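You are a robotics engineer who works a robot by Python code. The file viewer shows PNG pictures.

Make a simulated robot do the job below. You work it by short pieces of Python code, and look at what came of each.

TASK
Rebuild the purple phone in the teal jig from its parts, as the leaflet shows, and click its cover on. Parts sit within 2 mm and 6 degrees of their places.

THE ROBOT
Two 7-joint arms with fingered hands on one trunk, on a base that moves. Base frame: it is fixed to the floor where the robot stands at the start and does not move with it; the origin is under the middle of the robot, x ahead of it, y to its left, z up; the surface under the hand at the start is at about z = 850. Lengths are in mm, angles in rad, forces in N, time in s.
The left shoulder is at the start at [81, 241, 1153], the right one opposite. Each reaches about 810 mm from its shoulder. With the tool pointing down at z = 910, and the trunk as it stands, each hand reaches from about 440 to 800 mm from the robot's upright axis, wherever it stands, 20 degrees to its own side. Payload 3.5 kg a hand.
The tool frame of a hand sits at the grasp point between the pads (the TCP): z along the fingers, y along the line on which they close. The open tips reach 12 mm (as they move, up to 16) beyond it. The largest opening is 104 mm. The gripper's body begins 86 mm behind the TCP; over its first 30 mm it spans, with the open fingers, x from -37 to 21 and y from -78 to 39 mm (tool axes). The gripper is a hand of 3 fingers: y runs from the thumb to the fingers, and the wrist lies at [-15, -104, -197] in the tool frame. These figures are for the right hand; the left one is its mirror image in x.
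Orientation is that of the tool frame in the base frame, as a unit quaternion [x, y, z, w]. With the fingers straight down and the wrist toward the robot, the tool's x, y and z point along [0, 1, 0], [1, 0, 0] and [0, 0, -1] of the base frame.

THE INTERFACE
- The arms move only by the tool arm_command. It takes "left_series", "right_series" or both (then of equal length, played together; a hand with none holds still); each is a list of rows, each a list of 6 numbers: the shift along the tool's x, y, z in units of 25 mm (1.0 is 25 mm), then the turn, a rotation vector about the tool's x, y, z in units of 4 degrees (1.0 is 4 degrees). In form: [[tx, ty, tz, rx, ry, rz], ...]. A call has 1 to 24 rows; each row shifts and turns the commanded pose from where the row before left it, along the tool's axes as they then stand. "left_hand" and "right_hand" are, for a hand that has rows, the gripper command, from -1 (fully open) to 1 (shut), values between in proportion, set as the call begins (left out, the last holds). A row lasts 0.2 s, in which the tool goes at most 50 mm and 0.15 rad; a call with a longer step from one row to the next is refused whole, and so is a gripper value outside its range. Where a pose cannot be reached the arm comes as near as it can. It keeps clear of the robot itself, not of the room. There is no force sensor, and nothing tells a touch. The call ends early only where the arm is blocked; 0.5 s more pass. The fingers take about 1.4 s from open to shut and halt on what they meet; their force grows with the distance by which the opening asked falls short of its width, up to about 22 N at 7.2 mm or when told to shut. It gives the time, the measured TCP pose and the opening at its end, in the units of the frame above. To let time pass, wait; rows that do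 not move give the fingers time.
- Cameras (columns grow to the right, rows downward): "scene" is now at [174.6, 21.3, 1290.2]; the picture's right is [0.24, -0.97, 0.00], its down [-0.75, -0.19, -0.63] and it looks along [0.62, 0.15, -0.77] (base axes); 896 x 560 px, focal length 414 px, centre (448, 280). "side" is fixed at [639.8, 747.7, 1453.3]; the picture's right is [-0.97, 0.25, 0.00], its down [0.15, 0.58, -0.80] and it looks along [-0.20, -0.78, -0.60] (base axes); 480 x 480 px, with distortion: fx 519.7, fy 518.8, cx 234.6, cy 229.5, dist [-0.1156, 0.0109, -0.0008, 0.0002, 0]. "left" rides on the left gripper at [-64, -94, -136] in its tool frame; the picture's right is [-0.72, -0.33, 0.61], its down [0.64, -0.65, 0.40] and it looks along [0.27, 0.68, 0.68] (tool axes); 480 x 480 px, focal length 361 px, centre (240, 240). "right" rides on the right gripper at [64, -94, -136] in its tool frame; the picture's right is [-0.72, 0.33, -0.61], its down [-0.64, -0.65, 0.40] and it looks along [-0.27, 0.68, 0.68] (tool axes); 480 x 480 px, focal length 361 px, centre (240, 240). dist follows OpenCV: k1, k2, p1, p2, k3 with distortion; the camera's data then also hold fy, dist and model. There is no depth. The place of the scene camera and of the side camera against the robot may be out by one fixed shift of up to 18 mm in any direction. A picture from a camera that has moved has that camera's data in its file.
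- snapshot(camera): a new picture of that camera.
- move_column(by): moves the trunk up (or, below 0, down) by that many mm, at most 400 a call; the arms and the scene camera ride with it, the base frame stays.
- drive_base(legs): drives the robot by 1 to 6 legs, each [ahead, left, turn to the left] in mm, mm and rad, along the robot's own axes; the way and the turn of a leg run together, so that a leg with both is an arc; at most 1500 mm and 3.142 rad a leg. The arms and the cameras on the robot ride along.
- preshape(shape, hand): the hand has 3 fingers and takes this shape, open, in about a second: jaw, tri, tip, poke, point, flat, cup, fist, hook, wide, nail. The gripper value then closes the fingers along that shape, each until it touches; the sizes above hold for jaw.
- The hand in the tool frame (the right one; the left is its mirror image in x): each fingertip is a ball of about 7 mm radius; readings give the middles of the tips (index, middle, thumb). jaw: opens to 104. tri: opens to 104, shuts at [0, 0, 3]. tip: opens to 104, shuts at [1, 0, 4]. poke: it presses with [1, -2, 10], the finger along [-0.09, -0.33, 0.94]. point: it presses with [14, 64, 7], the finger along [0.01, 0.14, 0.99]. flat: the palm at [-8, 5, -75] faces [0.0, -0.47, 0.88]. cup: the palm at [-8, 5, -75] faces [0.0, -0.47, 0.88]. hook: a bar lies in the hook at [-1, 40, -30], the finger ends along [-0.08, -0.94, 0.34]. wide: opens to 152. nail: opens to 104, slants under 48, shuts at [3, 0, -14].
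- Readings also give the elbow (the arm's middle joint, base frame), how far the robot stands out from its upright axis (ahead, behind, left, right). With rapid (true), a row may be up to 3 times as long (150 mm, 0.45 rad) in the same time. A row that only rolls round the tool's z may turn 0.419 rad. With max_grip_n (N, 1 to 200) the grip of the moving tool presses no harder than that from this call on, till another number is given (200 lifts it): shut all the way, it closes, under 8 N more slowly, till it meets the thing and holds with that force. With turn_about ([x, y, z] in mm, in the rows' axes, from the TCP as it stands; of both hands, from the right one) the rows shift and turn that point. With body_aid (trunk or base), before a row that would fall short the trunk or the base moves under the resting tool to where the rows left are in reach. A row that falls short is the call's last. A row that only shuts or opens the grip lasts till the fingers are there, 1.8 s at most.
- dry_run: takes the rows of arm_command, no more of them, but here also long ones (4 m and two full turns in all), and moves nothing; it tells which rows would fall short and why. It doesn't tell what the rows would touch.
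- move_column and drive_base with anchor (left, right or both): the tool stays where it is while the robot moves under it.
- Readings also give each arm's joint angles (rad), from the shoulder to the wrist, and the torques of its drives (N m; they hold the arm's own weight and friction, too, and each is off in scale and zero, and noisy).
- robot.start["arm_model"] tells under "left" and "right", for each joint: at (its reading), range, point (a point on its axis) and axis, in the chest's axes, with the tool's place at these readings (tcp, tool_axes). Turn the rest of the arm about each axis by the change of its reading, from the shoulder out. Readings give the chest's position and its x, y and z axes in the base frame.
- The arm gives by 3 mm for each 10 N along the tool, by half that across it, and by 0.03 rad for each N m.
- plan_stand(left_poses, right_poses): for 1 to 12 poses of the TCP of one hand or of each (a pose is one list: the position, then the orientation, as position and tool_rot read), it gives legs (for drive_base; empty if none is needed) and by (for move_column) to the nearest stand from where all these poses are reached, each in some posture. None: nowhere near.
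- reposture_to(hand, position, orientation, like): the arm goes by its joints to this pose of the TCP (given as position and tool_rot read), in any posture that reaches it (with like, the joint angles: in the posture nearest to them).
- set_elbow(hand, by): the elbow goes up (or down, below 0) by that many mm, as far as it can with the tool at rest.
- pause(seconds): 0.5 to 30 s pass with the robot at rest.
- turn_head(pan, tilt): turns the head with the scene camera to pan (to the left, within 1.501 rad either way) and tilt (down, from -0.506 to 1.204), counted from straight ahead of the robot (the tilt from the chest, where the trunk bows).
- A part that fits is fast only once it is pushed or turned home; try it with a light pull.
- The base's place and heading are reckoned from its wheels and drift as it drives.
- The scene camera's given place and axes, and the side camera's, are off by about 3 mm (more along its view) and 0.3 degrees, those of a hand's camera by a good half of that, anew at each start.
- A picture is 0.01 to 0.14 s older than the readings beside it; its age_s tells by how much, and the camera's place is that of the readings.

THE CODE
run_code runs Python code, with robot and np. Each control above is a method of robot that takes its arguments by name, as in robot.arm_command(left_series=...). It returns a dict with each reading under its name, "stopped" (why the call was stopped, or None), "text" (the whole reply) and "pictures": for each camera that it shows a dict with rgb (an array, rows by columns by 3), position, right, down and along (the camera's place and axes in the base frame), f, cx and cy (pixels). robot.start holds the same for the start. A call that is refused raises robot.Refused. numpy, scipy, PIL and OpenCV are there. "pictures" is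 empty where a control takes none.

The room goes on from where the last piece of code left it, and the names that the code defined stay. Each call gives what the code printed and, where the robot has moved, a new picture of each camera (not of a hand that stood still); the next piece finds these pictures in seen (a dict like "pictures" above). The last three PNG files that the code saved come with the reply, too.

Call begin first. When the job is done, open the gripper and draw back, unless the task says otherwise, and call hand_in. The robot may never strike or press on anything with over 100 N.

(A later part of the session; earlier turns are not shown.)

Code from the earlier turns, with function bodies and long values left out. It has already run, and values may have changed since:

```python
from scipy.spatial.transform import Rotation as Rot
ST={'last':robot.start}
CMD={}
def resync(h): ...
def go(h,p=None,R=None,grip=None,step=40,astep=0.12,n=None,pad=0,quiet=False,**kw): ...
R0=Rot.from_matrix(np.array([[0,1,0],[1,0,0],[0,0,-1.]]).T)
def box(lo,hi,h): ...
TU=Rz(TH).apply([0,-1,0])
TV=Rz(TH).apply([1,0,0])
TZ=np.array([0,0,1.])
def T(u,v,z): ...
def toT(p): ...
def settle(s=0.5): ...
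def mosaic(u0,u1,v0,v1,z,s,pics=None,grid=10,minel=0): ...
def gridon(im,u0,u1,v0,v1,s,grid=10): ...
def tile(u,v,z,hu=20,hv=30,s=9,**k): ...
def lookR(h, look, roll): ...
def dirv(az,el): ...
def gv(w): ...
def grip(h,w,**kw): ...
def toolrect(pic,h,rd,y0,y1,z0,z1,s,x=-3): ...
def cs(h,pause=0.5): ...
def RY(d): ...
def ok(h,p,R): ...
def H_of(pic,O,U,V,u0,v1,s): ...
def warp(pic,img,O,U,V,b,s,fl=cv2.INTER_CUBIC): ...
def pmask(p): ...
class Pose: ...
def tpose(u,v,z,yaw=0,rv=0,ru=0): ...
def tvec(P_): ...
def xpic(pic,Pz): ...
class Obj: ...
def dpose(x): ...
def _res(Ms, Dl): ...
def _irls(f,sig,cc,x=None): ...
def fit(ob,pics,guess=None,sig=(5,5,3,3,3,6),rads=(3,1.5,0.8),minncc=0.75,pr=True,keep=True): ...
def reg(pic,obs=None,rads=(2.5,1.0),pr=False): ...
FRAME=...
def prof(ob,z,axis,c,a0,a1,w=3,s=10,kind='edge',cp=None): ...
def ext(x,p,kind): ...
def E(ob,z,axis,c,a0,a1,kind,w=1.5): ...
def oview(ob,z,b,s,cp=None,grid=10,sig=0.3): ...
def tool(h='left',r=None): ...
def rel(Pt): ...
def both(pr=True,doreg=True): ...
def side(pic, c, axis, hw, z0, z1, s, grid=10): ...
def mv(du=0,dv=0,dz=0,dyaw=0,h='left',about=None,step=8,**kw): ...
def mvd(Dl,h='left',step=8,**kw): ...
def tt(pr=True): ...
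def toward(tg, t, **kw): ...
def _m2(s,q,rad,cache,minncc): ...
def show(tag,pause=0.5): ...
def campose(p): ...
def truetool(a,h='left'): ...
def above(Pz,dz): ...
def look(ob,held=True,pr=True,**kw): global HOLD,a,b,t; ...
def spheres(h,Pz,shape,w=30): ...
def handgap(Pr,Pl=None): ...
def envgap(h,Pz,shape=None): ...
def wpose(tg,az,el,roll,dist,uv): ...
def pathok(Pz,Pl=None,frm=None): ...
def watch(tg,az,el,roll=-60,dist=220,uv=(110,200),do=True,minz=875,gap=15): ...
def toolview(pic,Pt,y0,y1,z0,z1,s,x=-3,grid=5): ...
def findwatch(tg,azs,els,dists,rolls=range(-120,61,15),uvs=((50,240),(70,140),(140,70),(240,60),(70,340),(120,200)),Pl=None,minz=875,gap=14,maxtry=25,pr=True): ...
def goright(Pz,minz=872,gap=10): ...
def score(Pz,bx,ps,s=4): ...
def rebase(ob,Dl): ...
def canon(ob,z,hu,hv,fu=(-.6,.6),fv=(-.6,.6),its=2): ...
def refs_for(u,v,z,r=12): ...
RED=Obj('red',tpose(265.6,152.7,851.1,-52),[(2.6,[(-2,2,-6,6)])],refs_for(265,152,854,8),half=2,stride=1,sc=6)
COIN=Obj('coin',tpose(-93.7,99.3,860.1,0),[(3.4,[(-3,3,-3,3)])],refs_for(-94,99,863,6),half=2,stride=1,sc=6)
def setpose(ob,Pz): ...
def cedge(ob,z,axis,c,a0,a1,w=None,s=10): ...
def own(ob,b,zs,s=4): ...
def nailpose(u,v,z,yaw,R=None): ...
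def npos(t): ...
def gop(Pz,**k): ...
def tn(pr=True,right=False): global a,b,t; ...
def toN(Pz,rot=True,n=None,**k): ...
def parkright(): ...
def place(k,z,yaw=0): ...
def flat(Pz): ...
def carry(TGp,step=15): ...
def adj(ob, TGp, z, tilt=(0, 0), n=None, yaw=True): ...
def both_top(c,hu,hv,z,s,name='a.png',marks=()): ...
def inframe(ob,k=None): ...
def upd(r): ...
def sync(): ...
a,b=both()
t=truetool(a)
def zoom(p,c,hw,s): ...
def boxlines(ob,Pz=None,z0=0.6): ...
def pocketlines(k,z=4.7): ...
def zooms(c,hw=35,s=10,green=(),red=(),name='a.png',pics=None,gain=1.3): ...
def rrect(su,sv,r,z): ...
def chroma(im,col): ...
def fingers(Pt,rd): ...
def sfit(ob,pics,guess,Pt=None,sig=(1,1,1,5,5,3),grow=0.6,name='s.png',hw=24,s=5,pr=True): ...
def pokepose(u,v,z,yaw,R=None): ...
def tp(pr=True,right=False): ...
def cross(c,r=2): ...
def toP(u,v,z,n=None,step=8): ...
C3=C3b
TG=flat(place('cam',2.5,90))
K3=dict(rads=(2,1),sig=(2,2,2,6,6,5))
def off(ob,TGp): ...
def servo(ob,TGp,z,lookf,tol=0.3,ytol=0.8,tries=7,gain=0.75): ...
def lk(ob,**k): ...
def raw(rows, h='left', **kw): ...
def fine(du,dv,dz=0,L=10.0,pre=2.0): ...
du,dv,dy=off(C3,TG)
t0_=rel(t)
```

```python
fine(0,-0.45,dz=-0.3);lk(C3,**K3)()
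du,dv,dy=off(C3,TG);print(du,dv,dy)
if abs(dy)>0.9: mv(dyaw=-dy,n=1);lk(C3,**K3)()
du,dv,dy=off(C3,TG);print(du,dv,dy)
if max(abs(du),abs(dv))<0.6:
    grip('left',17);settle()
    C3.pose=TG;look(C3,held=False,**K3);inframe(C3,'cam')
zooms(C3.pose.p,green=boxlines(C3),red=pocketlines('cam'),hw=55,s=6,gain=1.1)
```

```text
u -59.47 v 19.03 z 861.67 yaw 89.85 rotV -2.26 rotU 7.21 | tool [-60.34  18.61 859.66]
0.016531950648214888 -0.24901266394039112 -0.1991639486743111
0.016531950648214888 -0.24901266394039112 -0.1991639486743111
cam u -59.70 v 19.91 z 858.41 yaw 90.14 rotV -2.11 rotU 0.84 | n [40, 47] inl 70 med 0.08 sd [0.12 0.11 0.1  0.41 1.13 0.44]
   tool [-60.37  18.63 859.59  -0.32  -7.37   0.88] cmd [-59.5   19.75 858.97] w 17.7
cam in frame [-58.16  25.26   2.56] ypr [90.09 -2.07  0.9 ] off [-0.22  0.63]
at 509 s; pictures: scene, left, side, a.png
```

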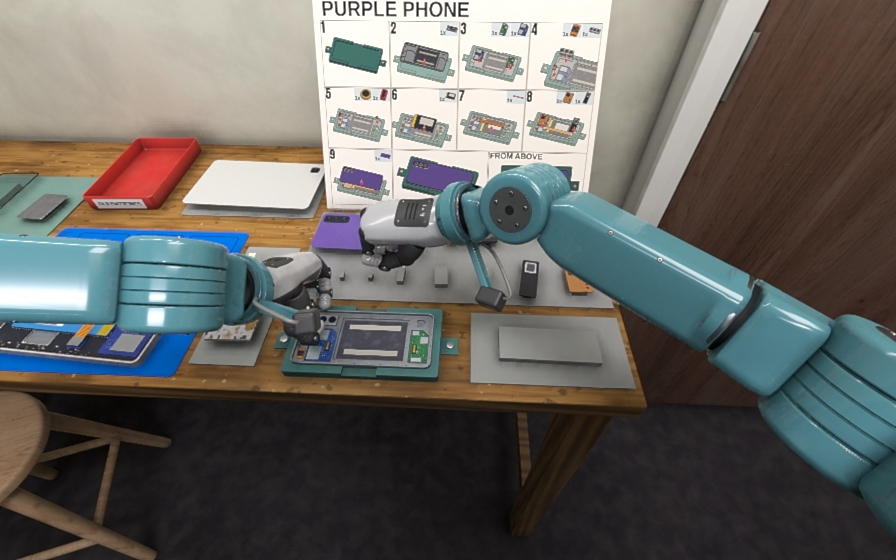

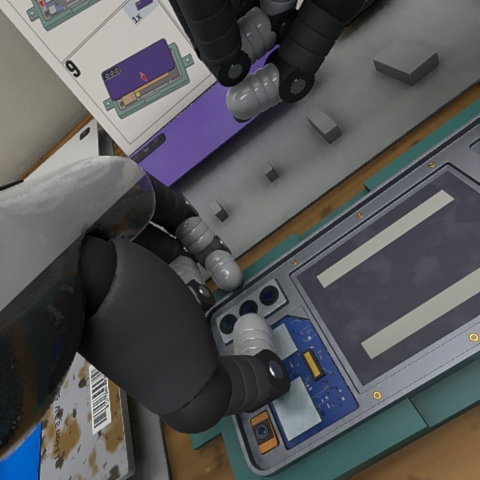

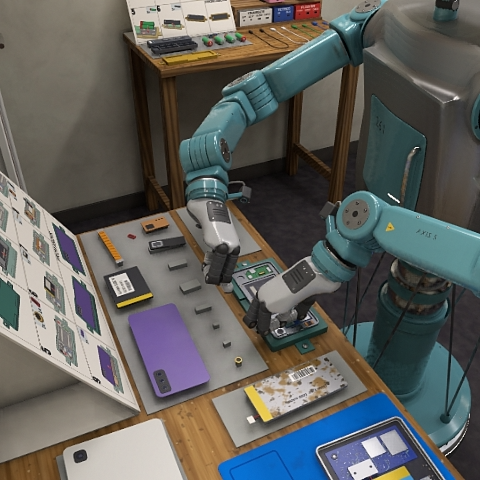

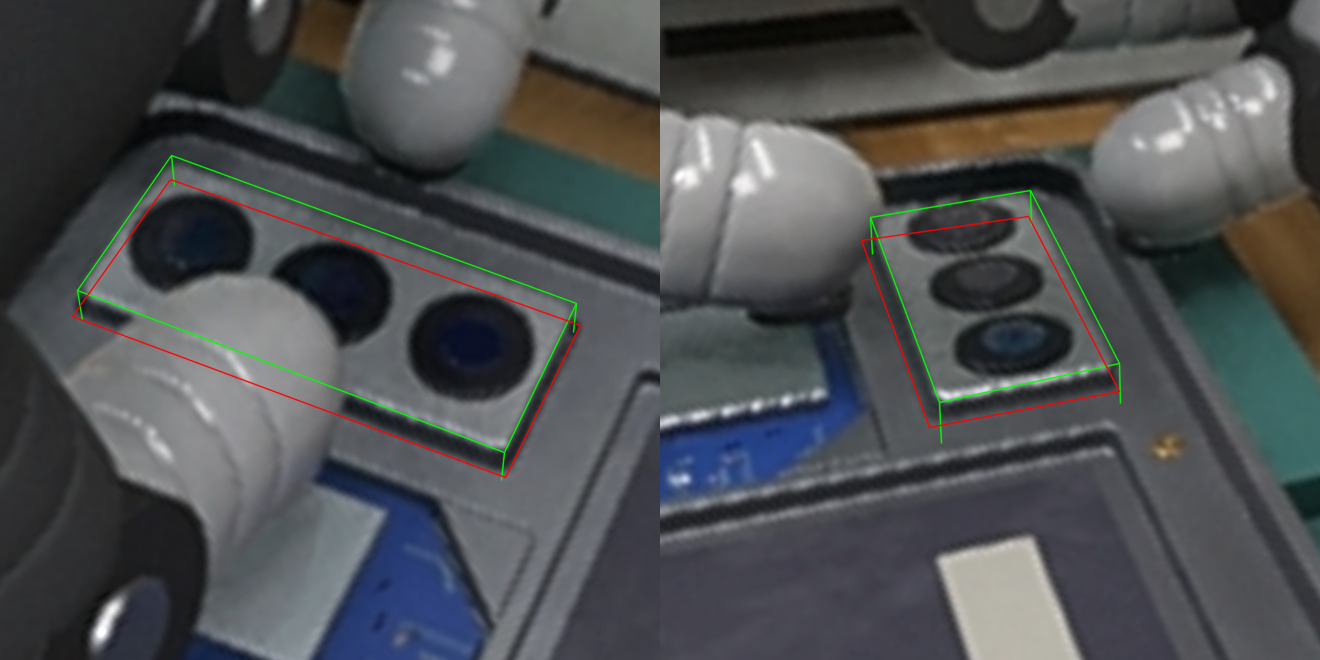

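```python
mv(dz=30,step=8);parkright()
gop(nailpose(-94,99,900,-90),step=25);grip('left',13)
PKP=nailpose(-93.4,99.7,861.7,-90)
gop(above(PKP,14),step=15);tn();sync()
fit(COIN,[a],sig=(1,1,.1,.3,.3,.1),keep=False)
toN(above(PKP,6));tn();toN(PKP,rot=False,n=1);tn()
grip('left',0,max_grip_n=4);tn();print(ST['last']['left_fingertips'])
HOLD=t.inv()*COIN.pose;print(HOLD.p)
zooms(COIN.pose.p,green=boxlines(COIN),hw=30,s=10,pics=[a],name='b.png')
mv(dz=8,n=2);tn();COIN.pose=t*HOLD
sfit(COIN,[a],t*HOLD,t,sig=(.7,.7,.4,3,3,.1),name='a.png')
```

```text
nail [-93.89 101.02 876.54 -89.94  -0.41  -0.02] cmd [-93.4  99.7 875.7] w 12.8
coin u -93.97 v 99.29 z 860.10 yaw 0.00 rotV -0.01 rotU 0.01 | n [28] inl 28 med 0.08 sd [0.14 0.13 0.1  0.3  0.3  0.1 ]
nail [-94.14  98.96 867.12 -89.95   0.1    0.03] cmd [-93.41  99.66 867.68] w 12.8
nail [-92.94  99.76 861.63 -89.97   0.07   0.04] cmd [-92.66 100.39 862.26] w 12.8
nail [-93.    99.81 861.61 -89.96   0.07   0.04] cmd [-92.66 100.39 862.26] w 4.3
[[-3.8, 7.6, -13.4], [9.3, -3.8, -54.5], [-2.2, -11.9, -14.8]]
[-3.06  0.1  -4.49]
nail [-93.16  99.94 870.04 -89.94   0.1   -0.04] cmd [-92.66 100.39 870.26] w 4.3
sil coin u -94.64 v 99.93 z 868.42 yaw 0.02 rotV -0.76 rotU -0.18 sd [0.4  0.27 0.37 2.89 2.94 0.1 ]
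at 525 s; pictures: scene, right, left, side, b.png, a.png
```

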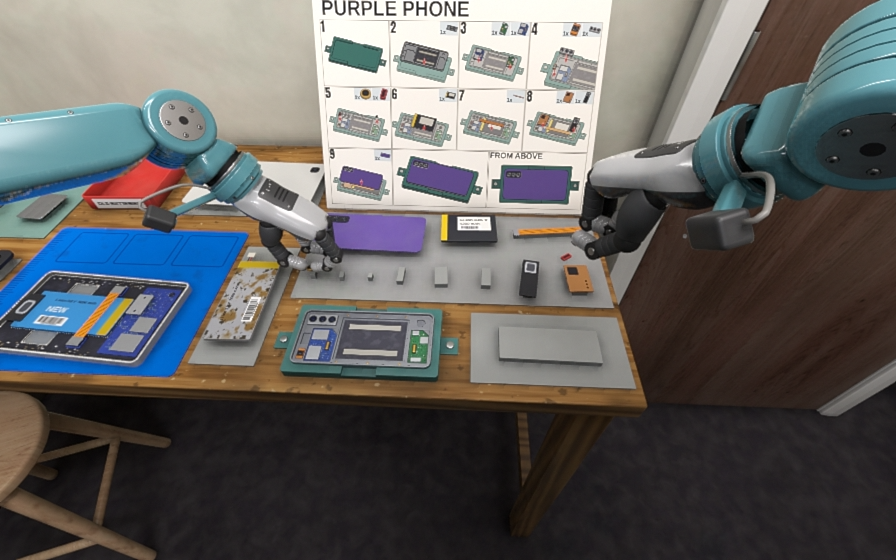

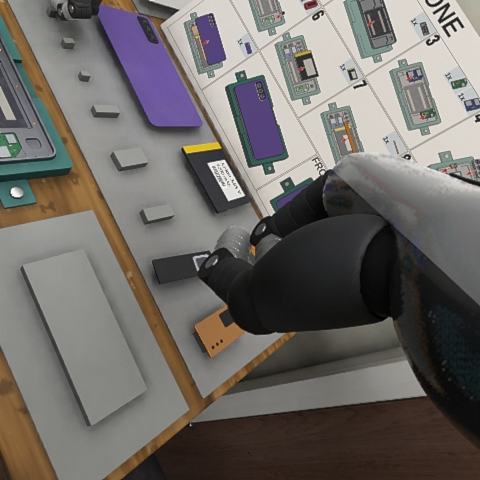

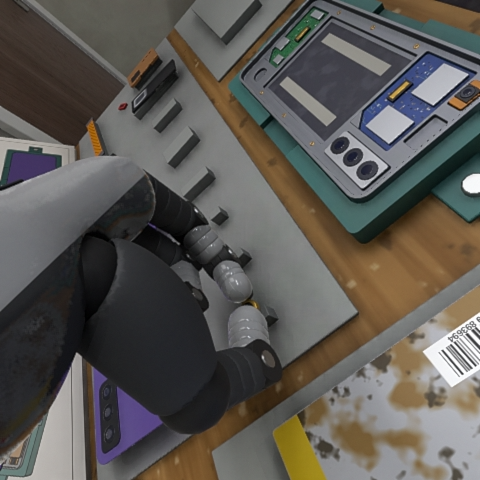

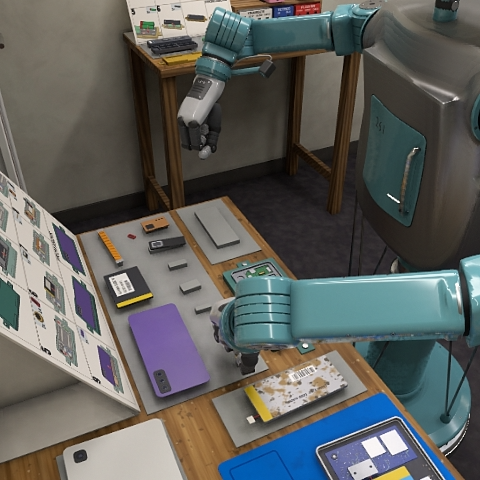

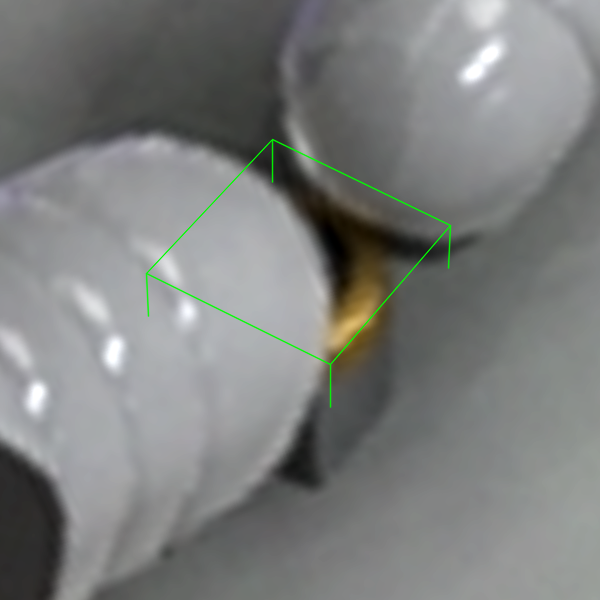

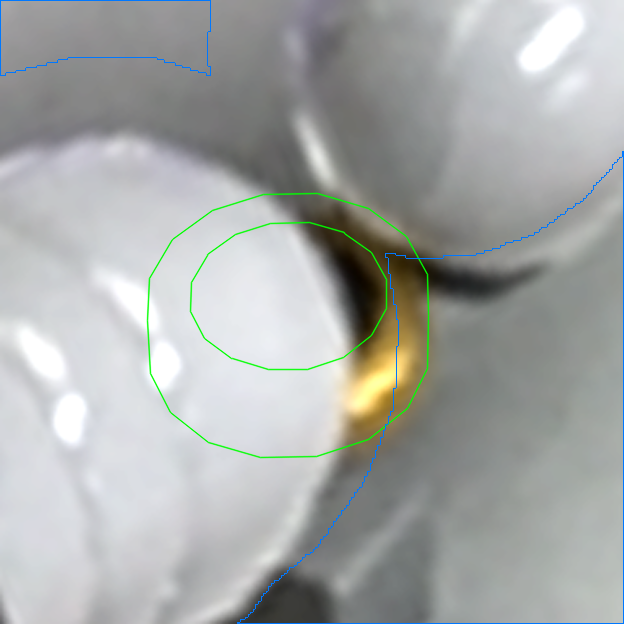

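```python
HOLD=Pose([-2.7,-0.7,-4.4],HOLD.R)
sync();mv(dz=16,step=6)
TG=flat(place('coin',2.5));g=tvec(TG);print(TG)
tn();carry(above(TG,26),step=12);tn();carry(above(TG,11),step=6)
PL=above(TG,4)*HOLD.inv()
UV=((80,240),(90,150),(150,90),(120,200),(110,330),(70,340))
Pz=findwatch(TG.p,[10,20,30],[35,25,45],[170,200,230],uvs=UV,Pl=[PL,above(PL,25)],minz=885)
if Pz: goright(Pz)
tn(right=True);print(t*HOLD)
sfit(COIN,[a,b],t*HOLD,t,sig=(.7,.7,.7,4,4,.1),name='a.png',hw=34,s=3.5,grow=0.1)
```

```text
u 64.64 v 20.22 z 858.46 yaw 0.05 rotV 0.00 rotU 0.00
nail [-92.95 100.65 886.13 -89.94   0.13   0.02] cmd [-93.18  99.91 886.03] w 4.3
nail [ 67.28  19.63 885.15 -90.     0.12  -0.07] cmd [ 65.91  19.58 885.97] w 3.9
view (10, 35, -30, 230, (120, 200)) [141.37 -36.55 880.44] gap 19
nail [ 65.79  20.2  871.09 -90.01   0.18  -0.04] cmd [ 64.76  20.27 871.88] w 3.9
u 64.29 v 20.10 z 869.50 yaw -0.05 rotV 0.09 rotU 0.10
sil coin u 63.54 v 19.53 z 869.68 yaw -0.13 rotV 1.50 rotU -5.97 sd [0.22 0.22 0.22 2.56 2.98 0.1 ]
at 533 s; pictures: scene, right, left, side, a.png
```

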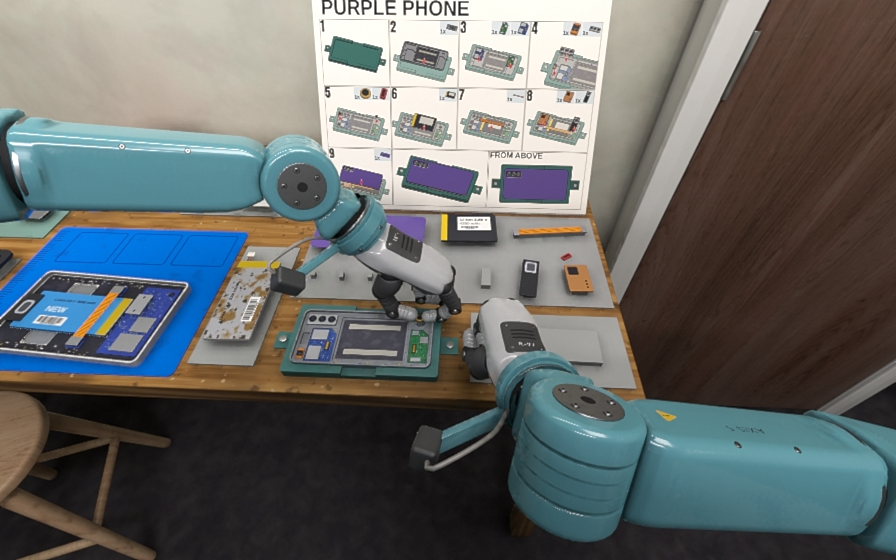

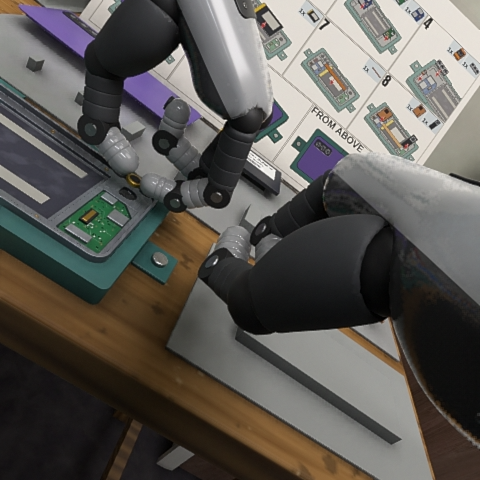

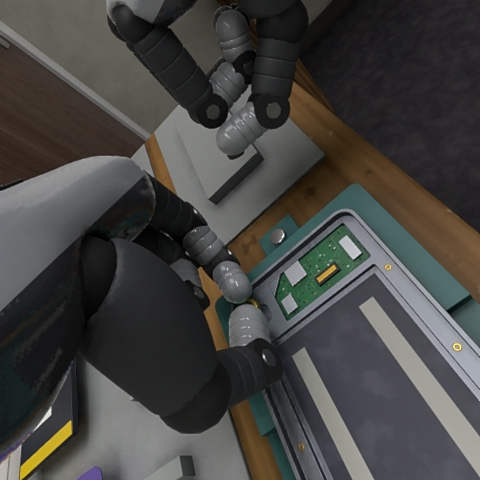

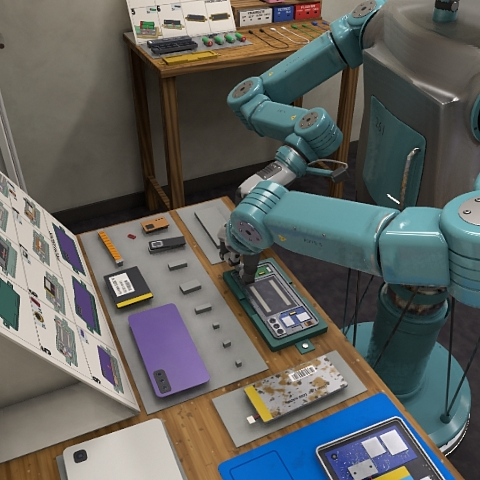

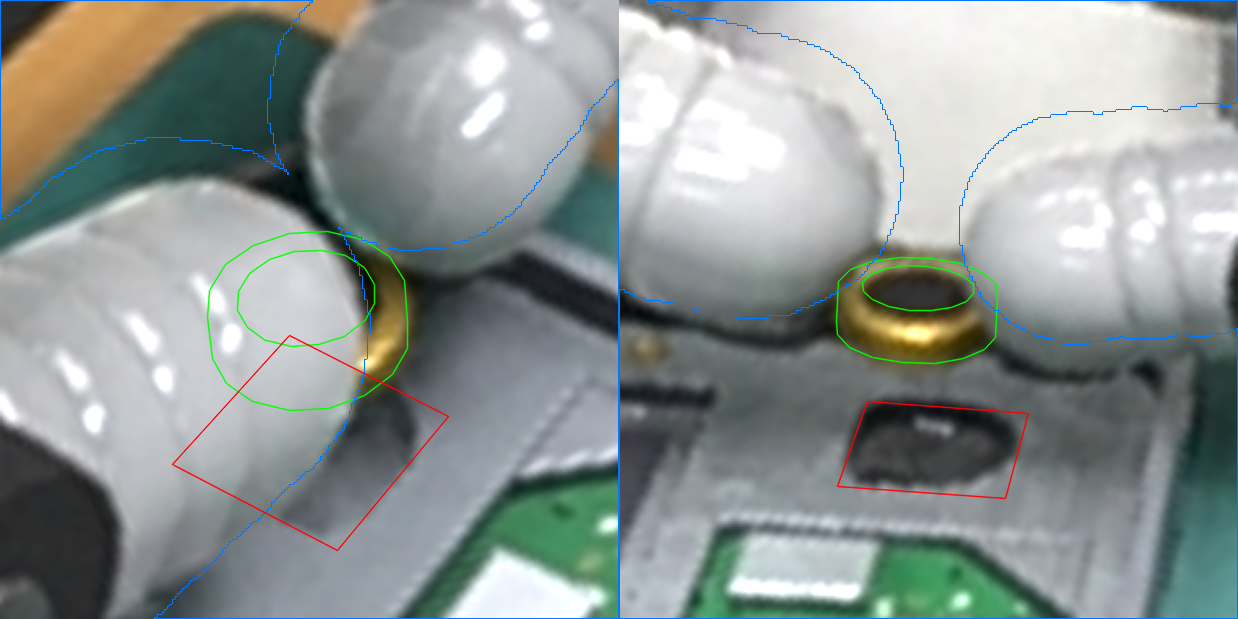

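```python
HOLD=t.inv()*tpose(63.6,19.8,869.6,0)
fine(1.04,0.42,dz=-7)
def lsil(ob,sig=(.7,.7,.7,3,3,.1),**k):
    tn(right=True);print('dead reck',t*HOLD)
    sfit(ob,[a,b],t*HOLD,t,sig=sig,name='a.png',hw=30,s=4,grow=0.1)
    print('centre',toT(ob.pose([0,0,2.1])),'target',tvec(TG)[:2])
lsil(COIN)
```

```text
nail [ 67.16  20.79 864.75 -90.07   0.36   0.25] cmd [ 65.8   20.69 864.88] w 4.4
dead reck u 64.98 v 20.40 z 863.24 yaw -0.06 rotV -0.29 rotU 0.19
sil coin u 64.90 v 20.23 z 863.68 yaw -0.06 rotV -0.03 rotU -1.23 sd [0.21 0.2  0.21 2.25 2.54 0.1 ]
centre [ 64.9   20.27 865.78] target [64.64 20.22]
at 536 s; pictures: scene, left, side, a.png
```

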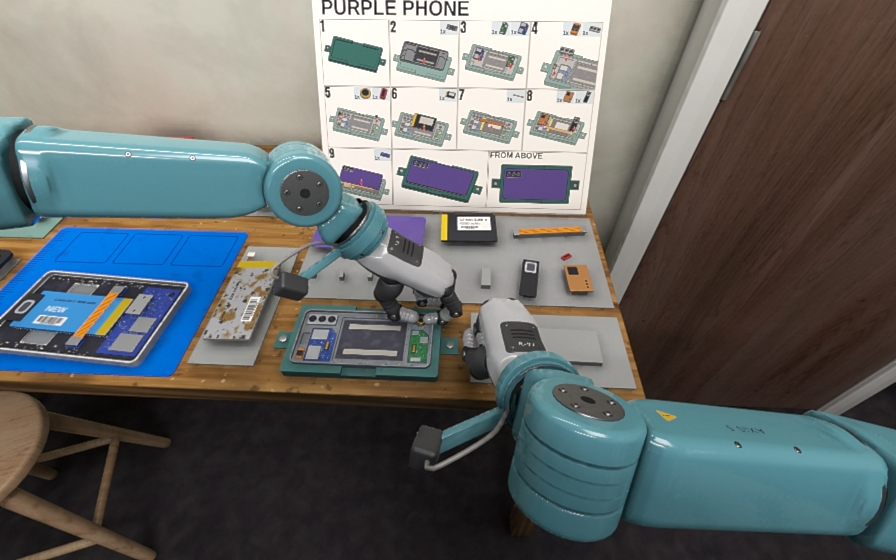

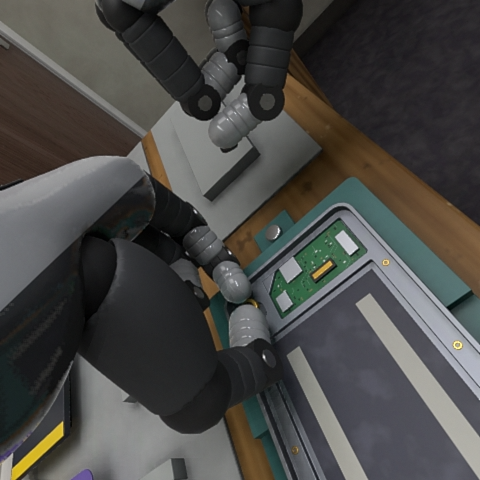

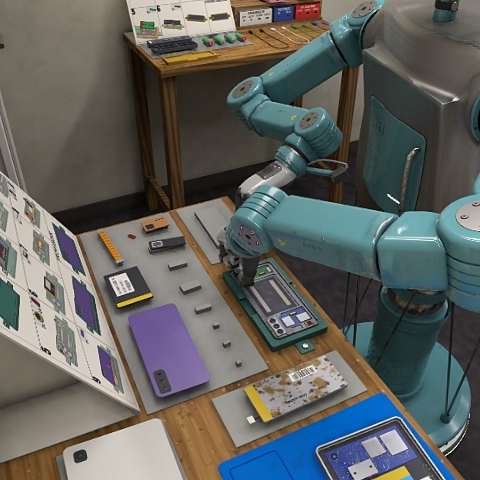

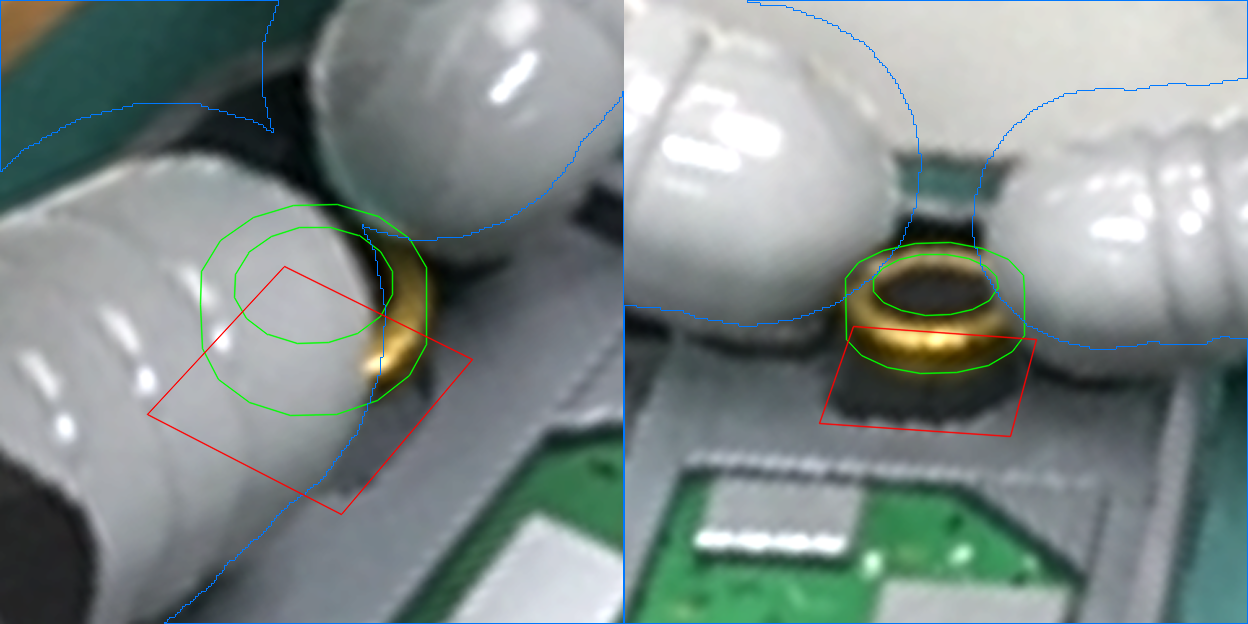

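```python
HOLD=t.inv()*flat(COIN.pose)
raw([[0,0,1.04,0,0,0]]);lsil(COIN)
c_=toT(COIN.pose([0,0,2.1]))
if np.linalg.norm(c_[:2]-tvec(TG)[:2])<0.45:
    grip('left',12);settle()
    mv(dz=14,step=7);mv(dv=20,dz=6,step=12);tn(right=True)
    fit(FRAME,[a,b],sig=(1,1,.2,.1,.1,.5))
    fit(COIN,[a,b],guess=TG,sig=(2,2,2,15,15,.1));inframe(COIN,'coin')
    zooms(TG.p,green=boxlines(COIN),red=pocketlines('coin'),hw=30,s=10,gain=1.1,name='b.png')
```

```text
nail [ 67.2   20.81 864.46 -90.05   0.38   0.28] cmd [ 65.81  20.7  863.84] w 4.5
dead reck u 64.94 v 20.25 z 863.39 yaw -0.04 rotV -0.03 rotU 0.01
sil coin u 64.81 v 20.14 z 863.39 yaw -0.06 rotV 0.54 rotU -3.36 sd [0.18 0.19 0.18 2.02 2.35 0.1 ]
centre [ 64.83  20.26 865.48] target [64.64 20.22]
nail [ 66.73  40.47 883.39 -90.04   0.17   0.3 ] cmd [ 65.81  40.7  883.84] w 12.8
frame u -1.43 v -5.27 z 855.89 yaw -0.00 rotV -0.03 rotU 0.06 | n [277, 226] inl 488 med 0.04 sd [0.03 0.04 0.05 0.06 0.07 0.08]
coin u 65.19 v 20.18 z 858.10 yaw 0.04 rotV -1.46 rotU 1.16 | n [47, 48] inl 95 med 0.06 sd [0.14 0.13 0.08 1.48 1.84 0.1 ]
coin in frame [66.63 25.46  2.14] ypr [ 0.04 -1.43  1.1 ] off [ 0.45 -0.01]
at 540 s; pictures: scene, left, side, a.png, b.png
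```

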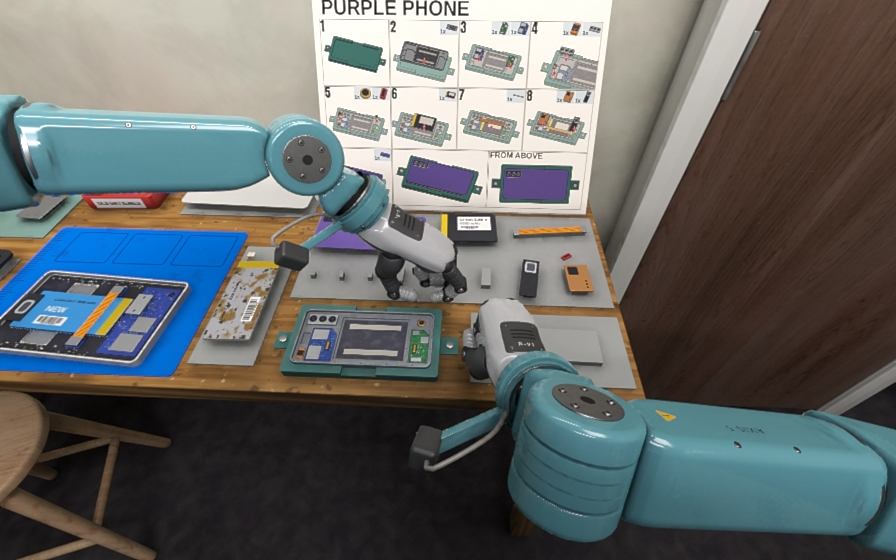

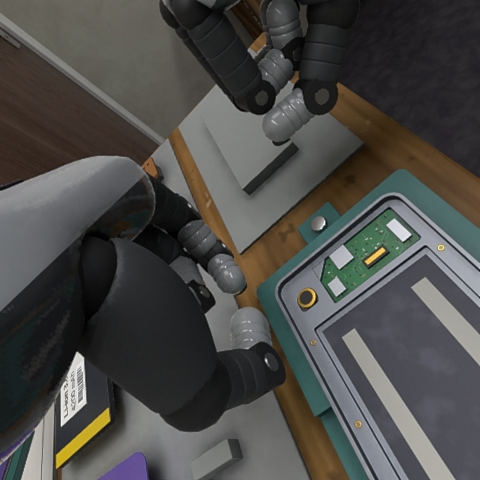

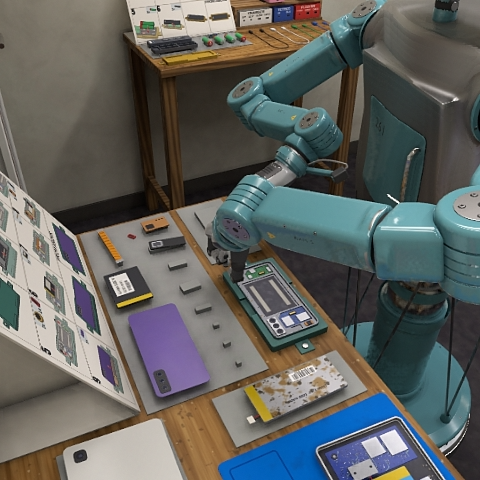

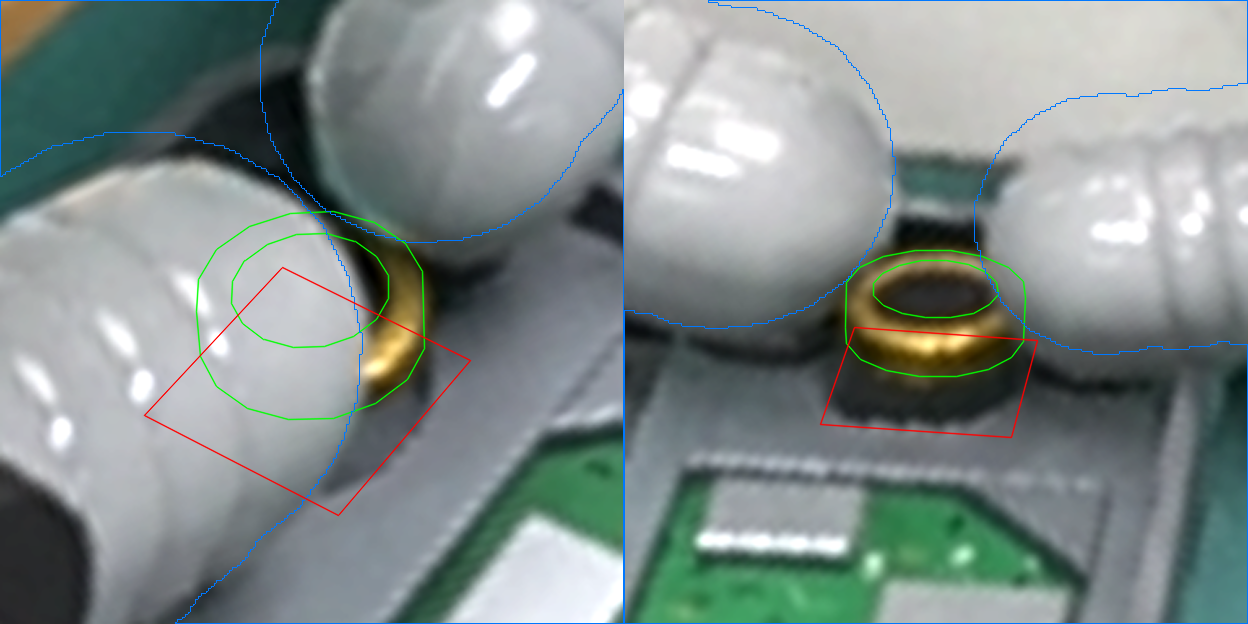

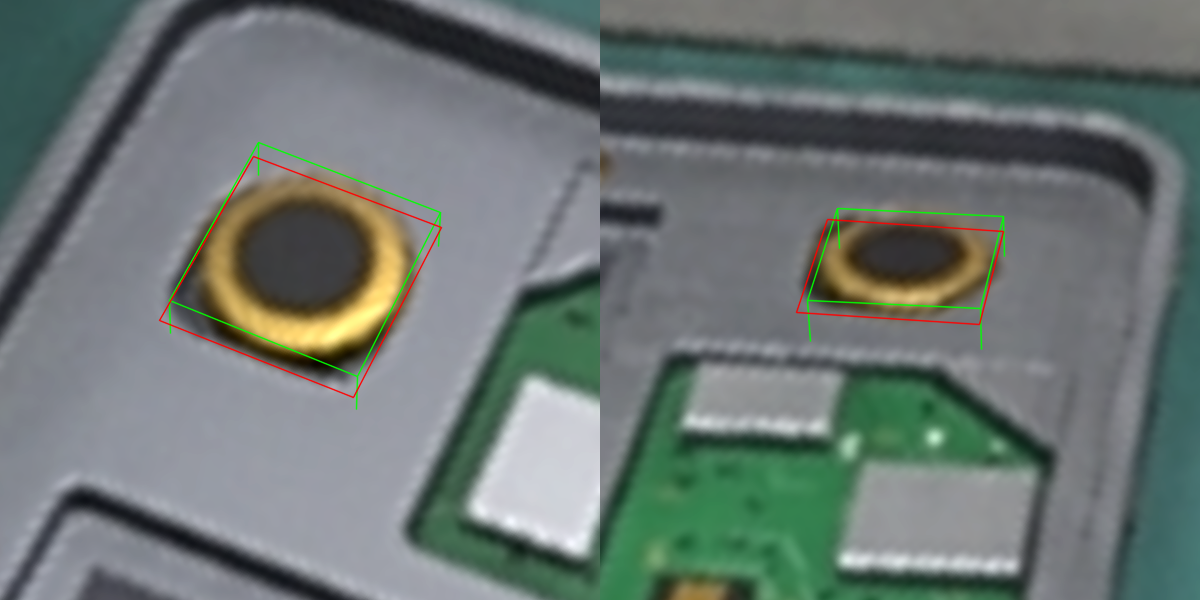

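```python
parkright();go('right',[480,-330,1010],R0,quiet=True)
sync()
PKP=nailpose(265.66,152.64,852.5,-120)
print(ok('left',PKP.p,PKP.R),ok('left',above(PKP,40).p,PKP.R),envgap('left',above(PKP,40)))
gop(above(PKP,45),step=25);grip('left',14)
gop(above(PKP,20),step=15);tn();sync()
print(ST['last']['left_joint angles'])
fit(RED,[a],sig=(1,1,.1,.3,.3,3),keep=False)
zooms(RED.pose.p,green=boxlines(RED),hw=90,s=4,pics=[a])
```

```text
row 5: the arm is stretched; short by 21.0 mm and 0.052 rad; the last pose is in reach with the trunk moved by -150.0 mm; with body_aid the robot loo row 5: the arm is stretched; short by 17.0 mm and 0.035 rad; the last pose is in reach with the trunk moved by -200.0 mm; with body_aid the robot loo (np.float64(86.89302378271668), np.float64(890.5))
NOTE ['left hand out of reach, approached as far as the arm can: row 8 (row 8: the arm is stretched; short by 8.0 mm and 0.017 rad)']
NOTE ['left hand out of reach, approached as far as the arm can: row 2 (row 2: the arm is stretched; short by 13.0 mm and 0.0 rad)']
nail [ 220.08  124.36  882.06 -113.35   -0.06    0.07] cmd [265.66 152.64 872.5 ] w 13.8
[1.618, -0.134, -1.677, 0.267, 2.278, -1.349, -1.517]
red too few matches [0]
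at 548 s; pictures: scene, right, left, side, a.png
```

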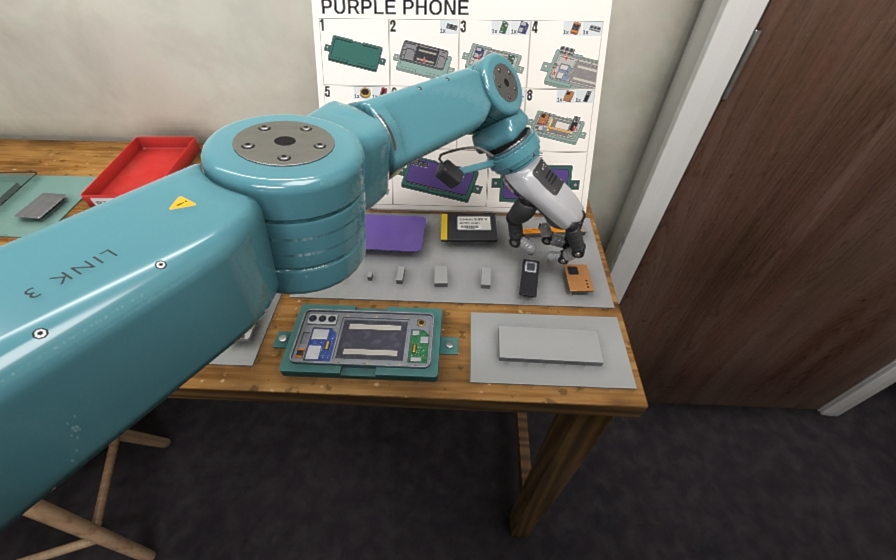

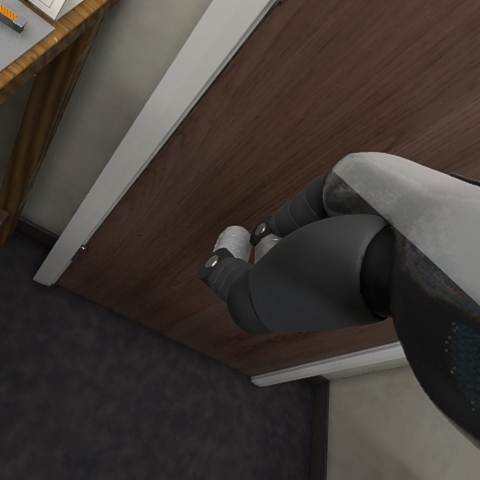

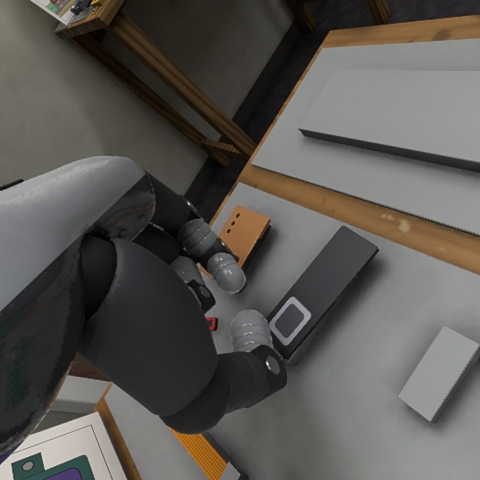

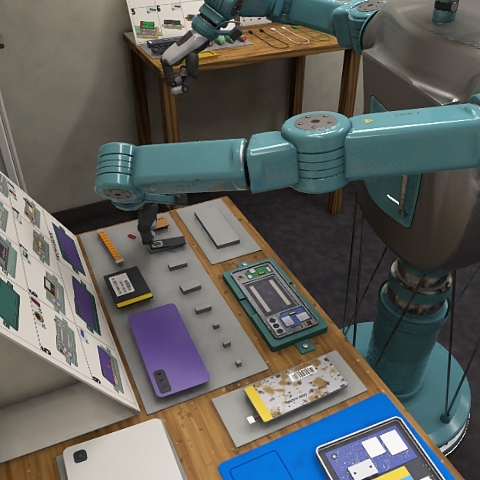

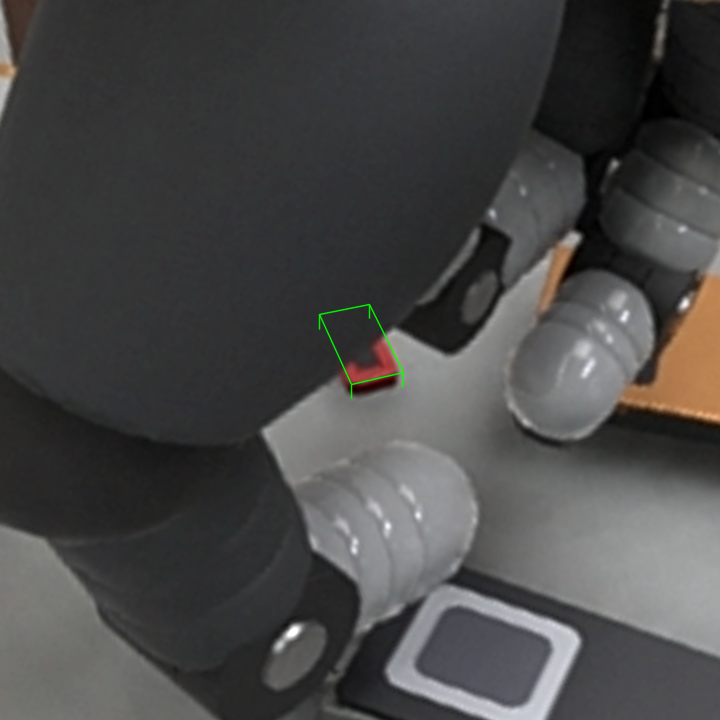

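```python
CMD['left']=(t.p.copy(),t.R)
class Short(Exception): pass
_go=go
def go(h,*a_,**k):
    r=_go(h,*a_,**k)
    if 'out of reach' in r['text'] or r.get('stopped'):
        resync(h);raise Short(h+' fell short or stopped')
    return r
gop(nailpose(180,105,905,-100));gop(nailpose(20,100,930,-60))
NPR=np.array([2.6,0.8,-6.0])
def nailposeR(u,v,z,yaw): R=RY(yaw);return Pose(T(u,v,z)-R.apply(NPR),R)
def gor(Pz,**k): return go('right',Pz.p,Pz.R,quiet=True,**k)
def tr(pr=True):
    global b,tR
    b=reg(cs('right'));tR=truetool(b,'right')
    if pr:print('R nail',toT(tR(NPR)),rel(tR)[3:],'cmd',toT(Pose(*CMD['right'])(NPR)),'w',ST['last']['right_grip_width'])
def toNR(Pz,n=None): return go('right',CMD['right'][0]+Pz(NPR)-tR(NPR),quiet=True,n=n,step=8)
PKP=nailposeR(265.66,152.64,852.5,64)
print(ok('right',PKP.p,PKP.R),ok('right',above(PKP,40).p,PKP.R))
gor(above(PKP,70))
upd(robot.preshape(shape='nail',hand='right'));grip('right',15)
gor(above(PKP,20),step=15);tr();print(ST['last']['right_fingertips'])
fit(RED,[b],sig=(1,1,.1,.3,.3,3),keep=False)
zooms(RED.pose.p,green=boxlines(RED),red=cross(tR(NPR)),hw=90,s=4,pics=[b])
```

```text
ok ok
R nail [266.98 153.52 869.47] [63.95  0.07  0.39] cmd [265.66 152.64 872.5 ] w 16.0
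[[3.3, 15.3, -13.9], [-8.8, -3.8, -48.2], [2.0, -15.5, -15.2]]
red u 265.77 v 152.66 z 851.10 yaw -55.34 rotV 0.02 rotU -0.01 | n [41] inl 41 med 0.04 sd [0.12 0.16 0.1  0.3  0.3  1.63]
at 559 s; pictures: scene, right, left, side, a.png
```

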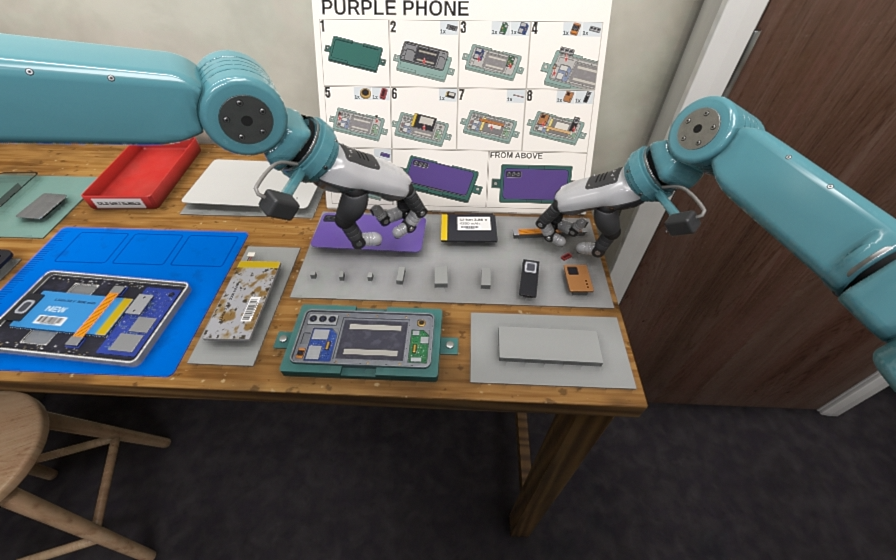

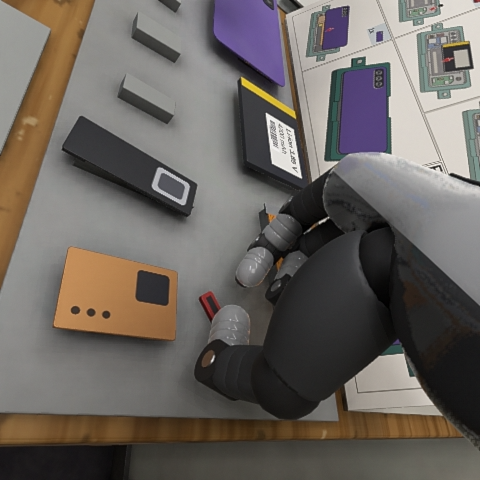

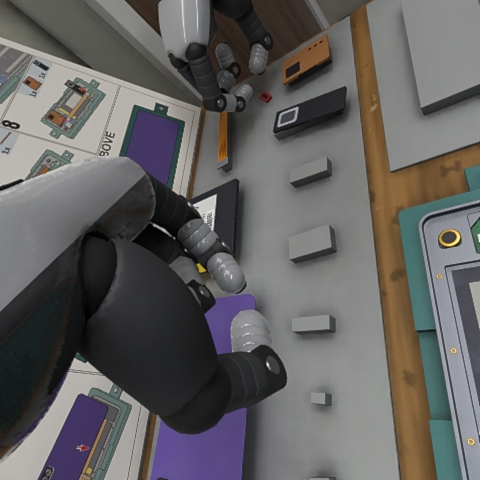

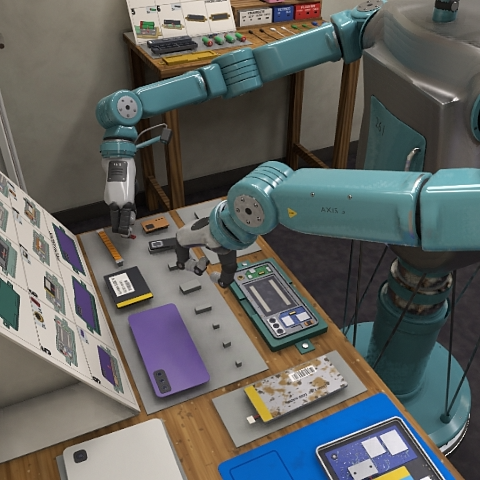

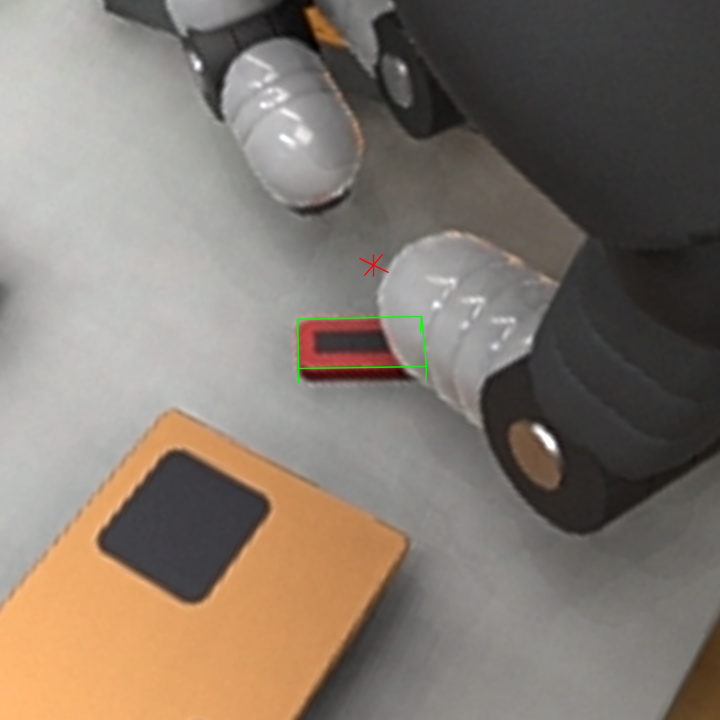

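```python
toNR(above(PKP,6));tr();toNR(above(PKP,-0.2),n=1);tr()
grip('right',0,max_grip_n=4);tr();print(ST['last']['right_fingertips'])
zooms(RED.pose.p,green=boxlines(RED),red=cross(tR(NPR)),hw=35,s=8,pics=[b],name='b.png')
mv(dz=8,n=2,h='right');tr()
zooms(tR(NPR),red=cross(tR(NPR)),hw=35,s=8,pics=[b])
```

```text
R nail [265.68 153.34 858.38] [63.95  0.03  0.4 ] cmd [264.34 151.76 861.53] w 16.0
R nail [265.62 152.86 851.99] [63.95  0.05  0.4 ] cmd [264.32 151.06 855.45] w 16.0
R nail [265.76 152.84 852.  ] [63.94  0.05  0.4 ] cmd [264.32 151.06 855.45] w 2.2
[[3.7, 6.5, -13.2], [-8.7, -4.2, -53.2], [1.8, -12.7, -15.4]]
R nail [266.   152.31 859.54] [63.94  0.05  0.4 ] cmd [264.32 151.06 863.45] w 1.9
at 564 s; pictures: scene, right, side, b.png, a.png
```

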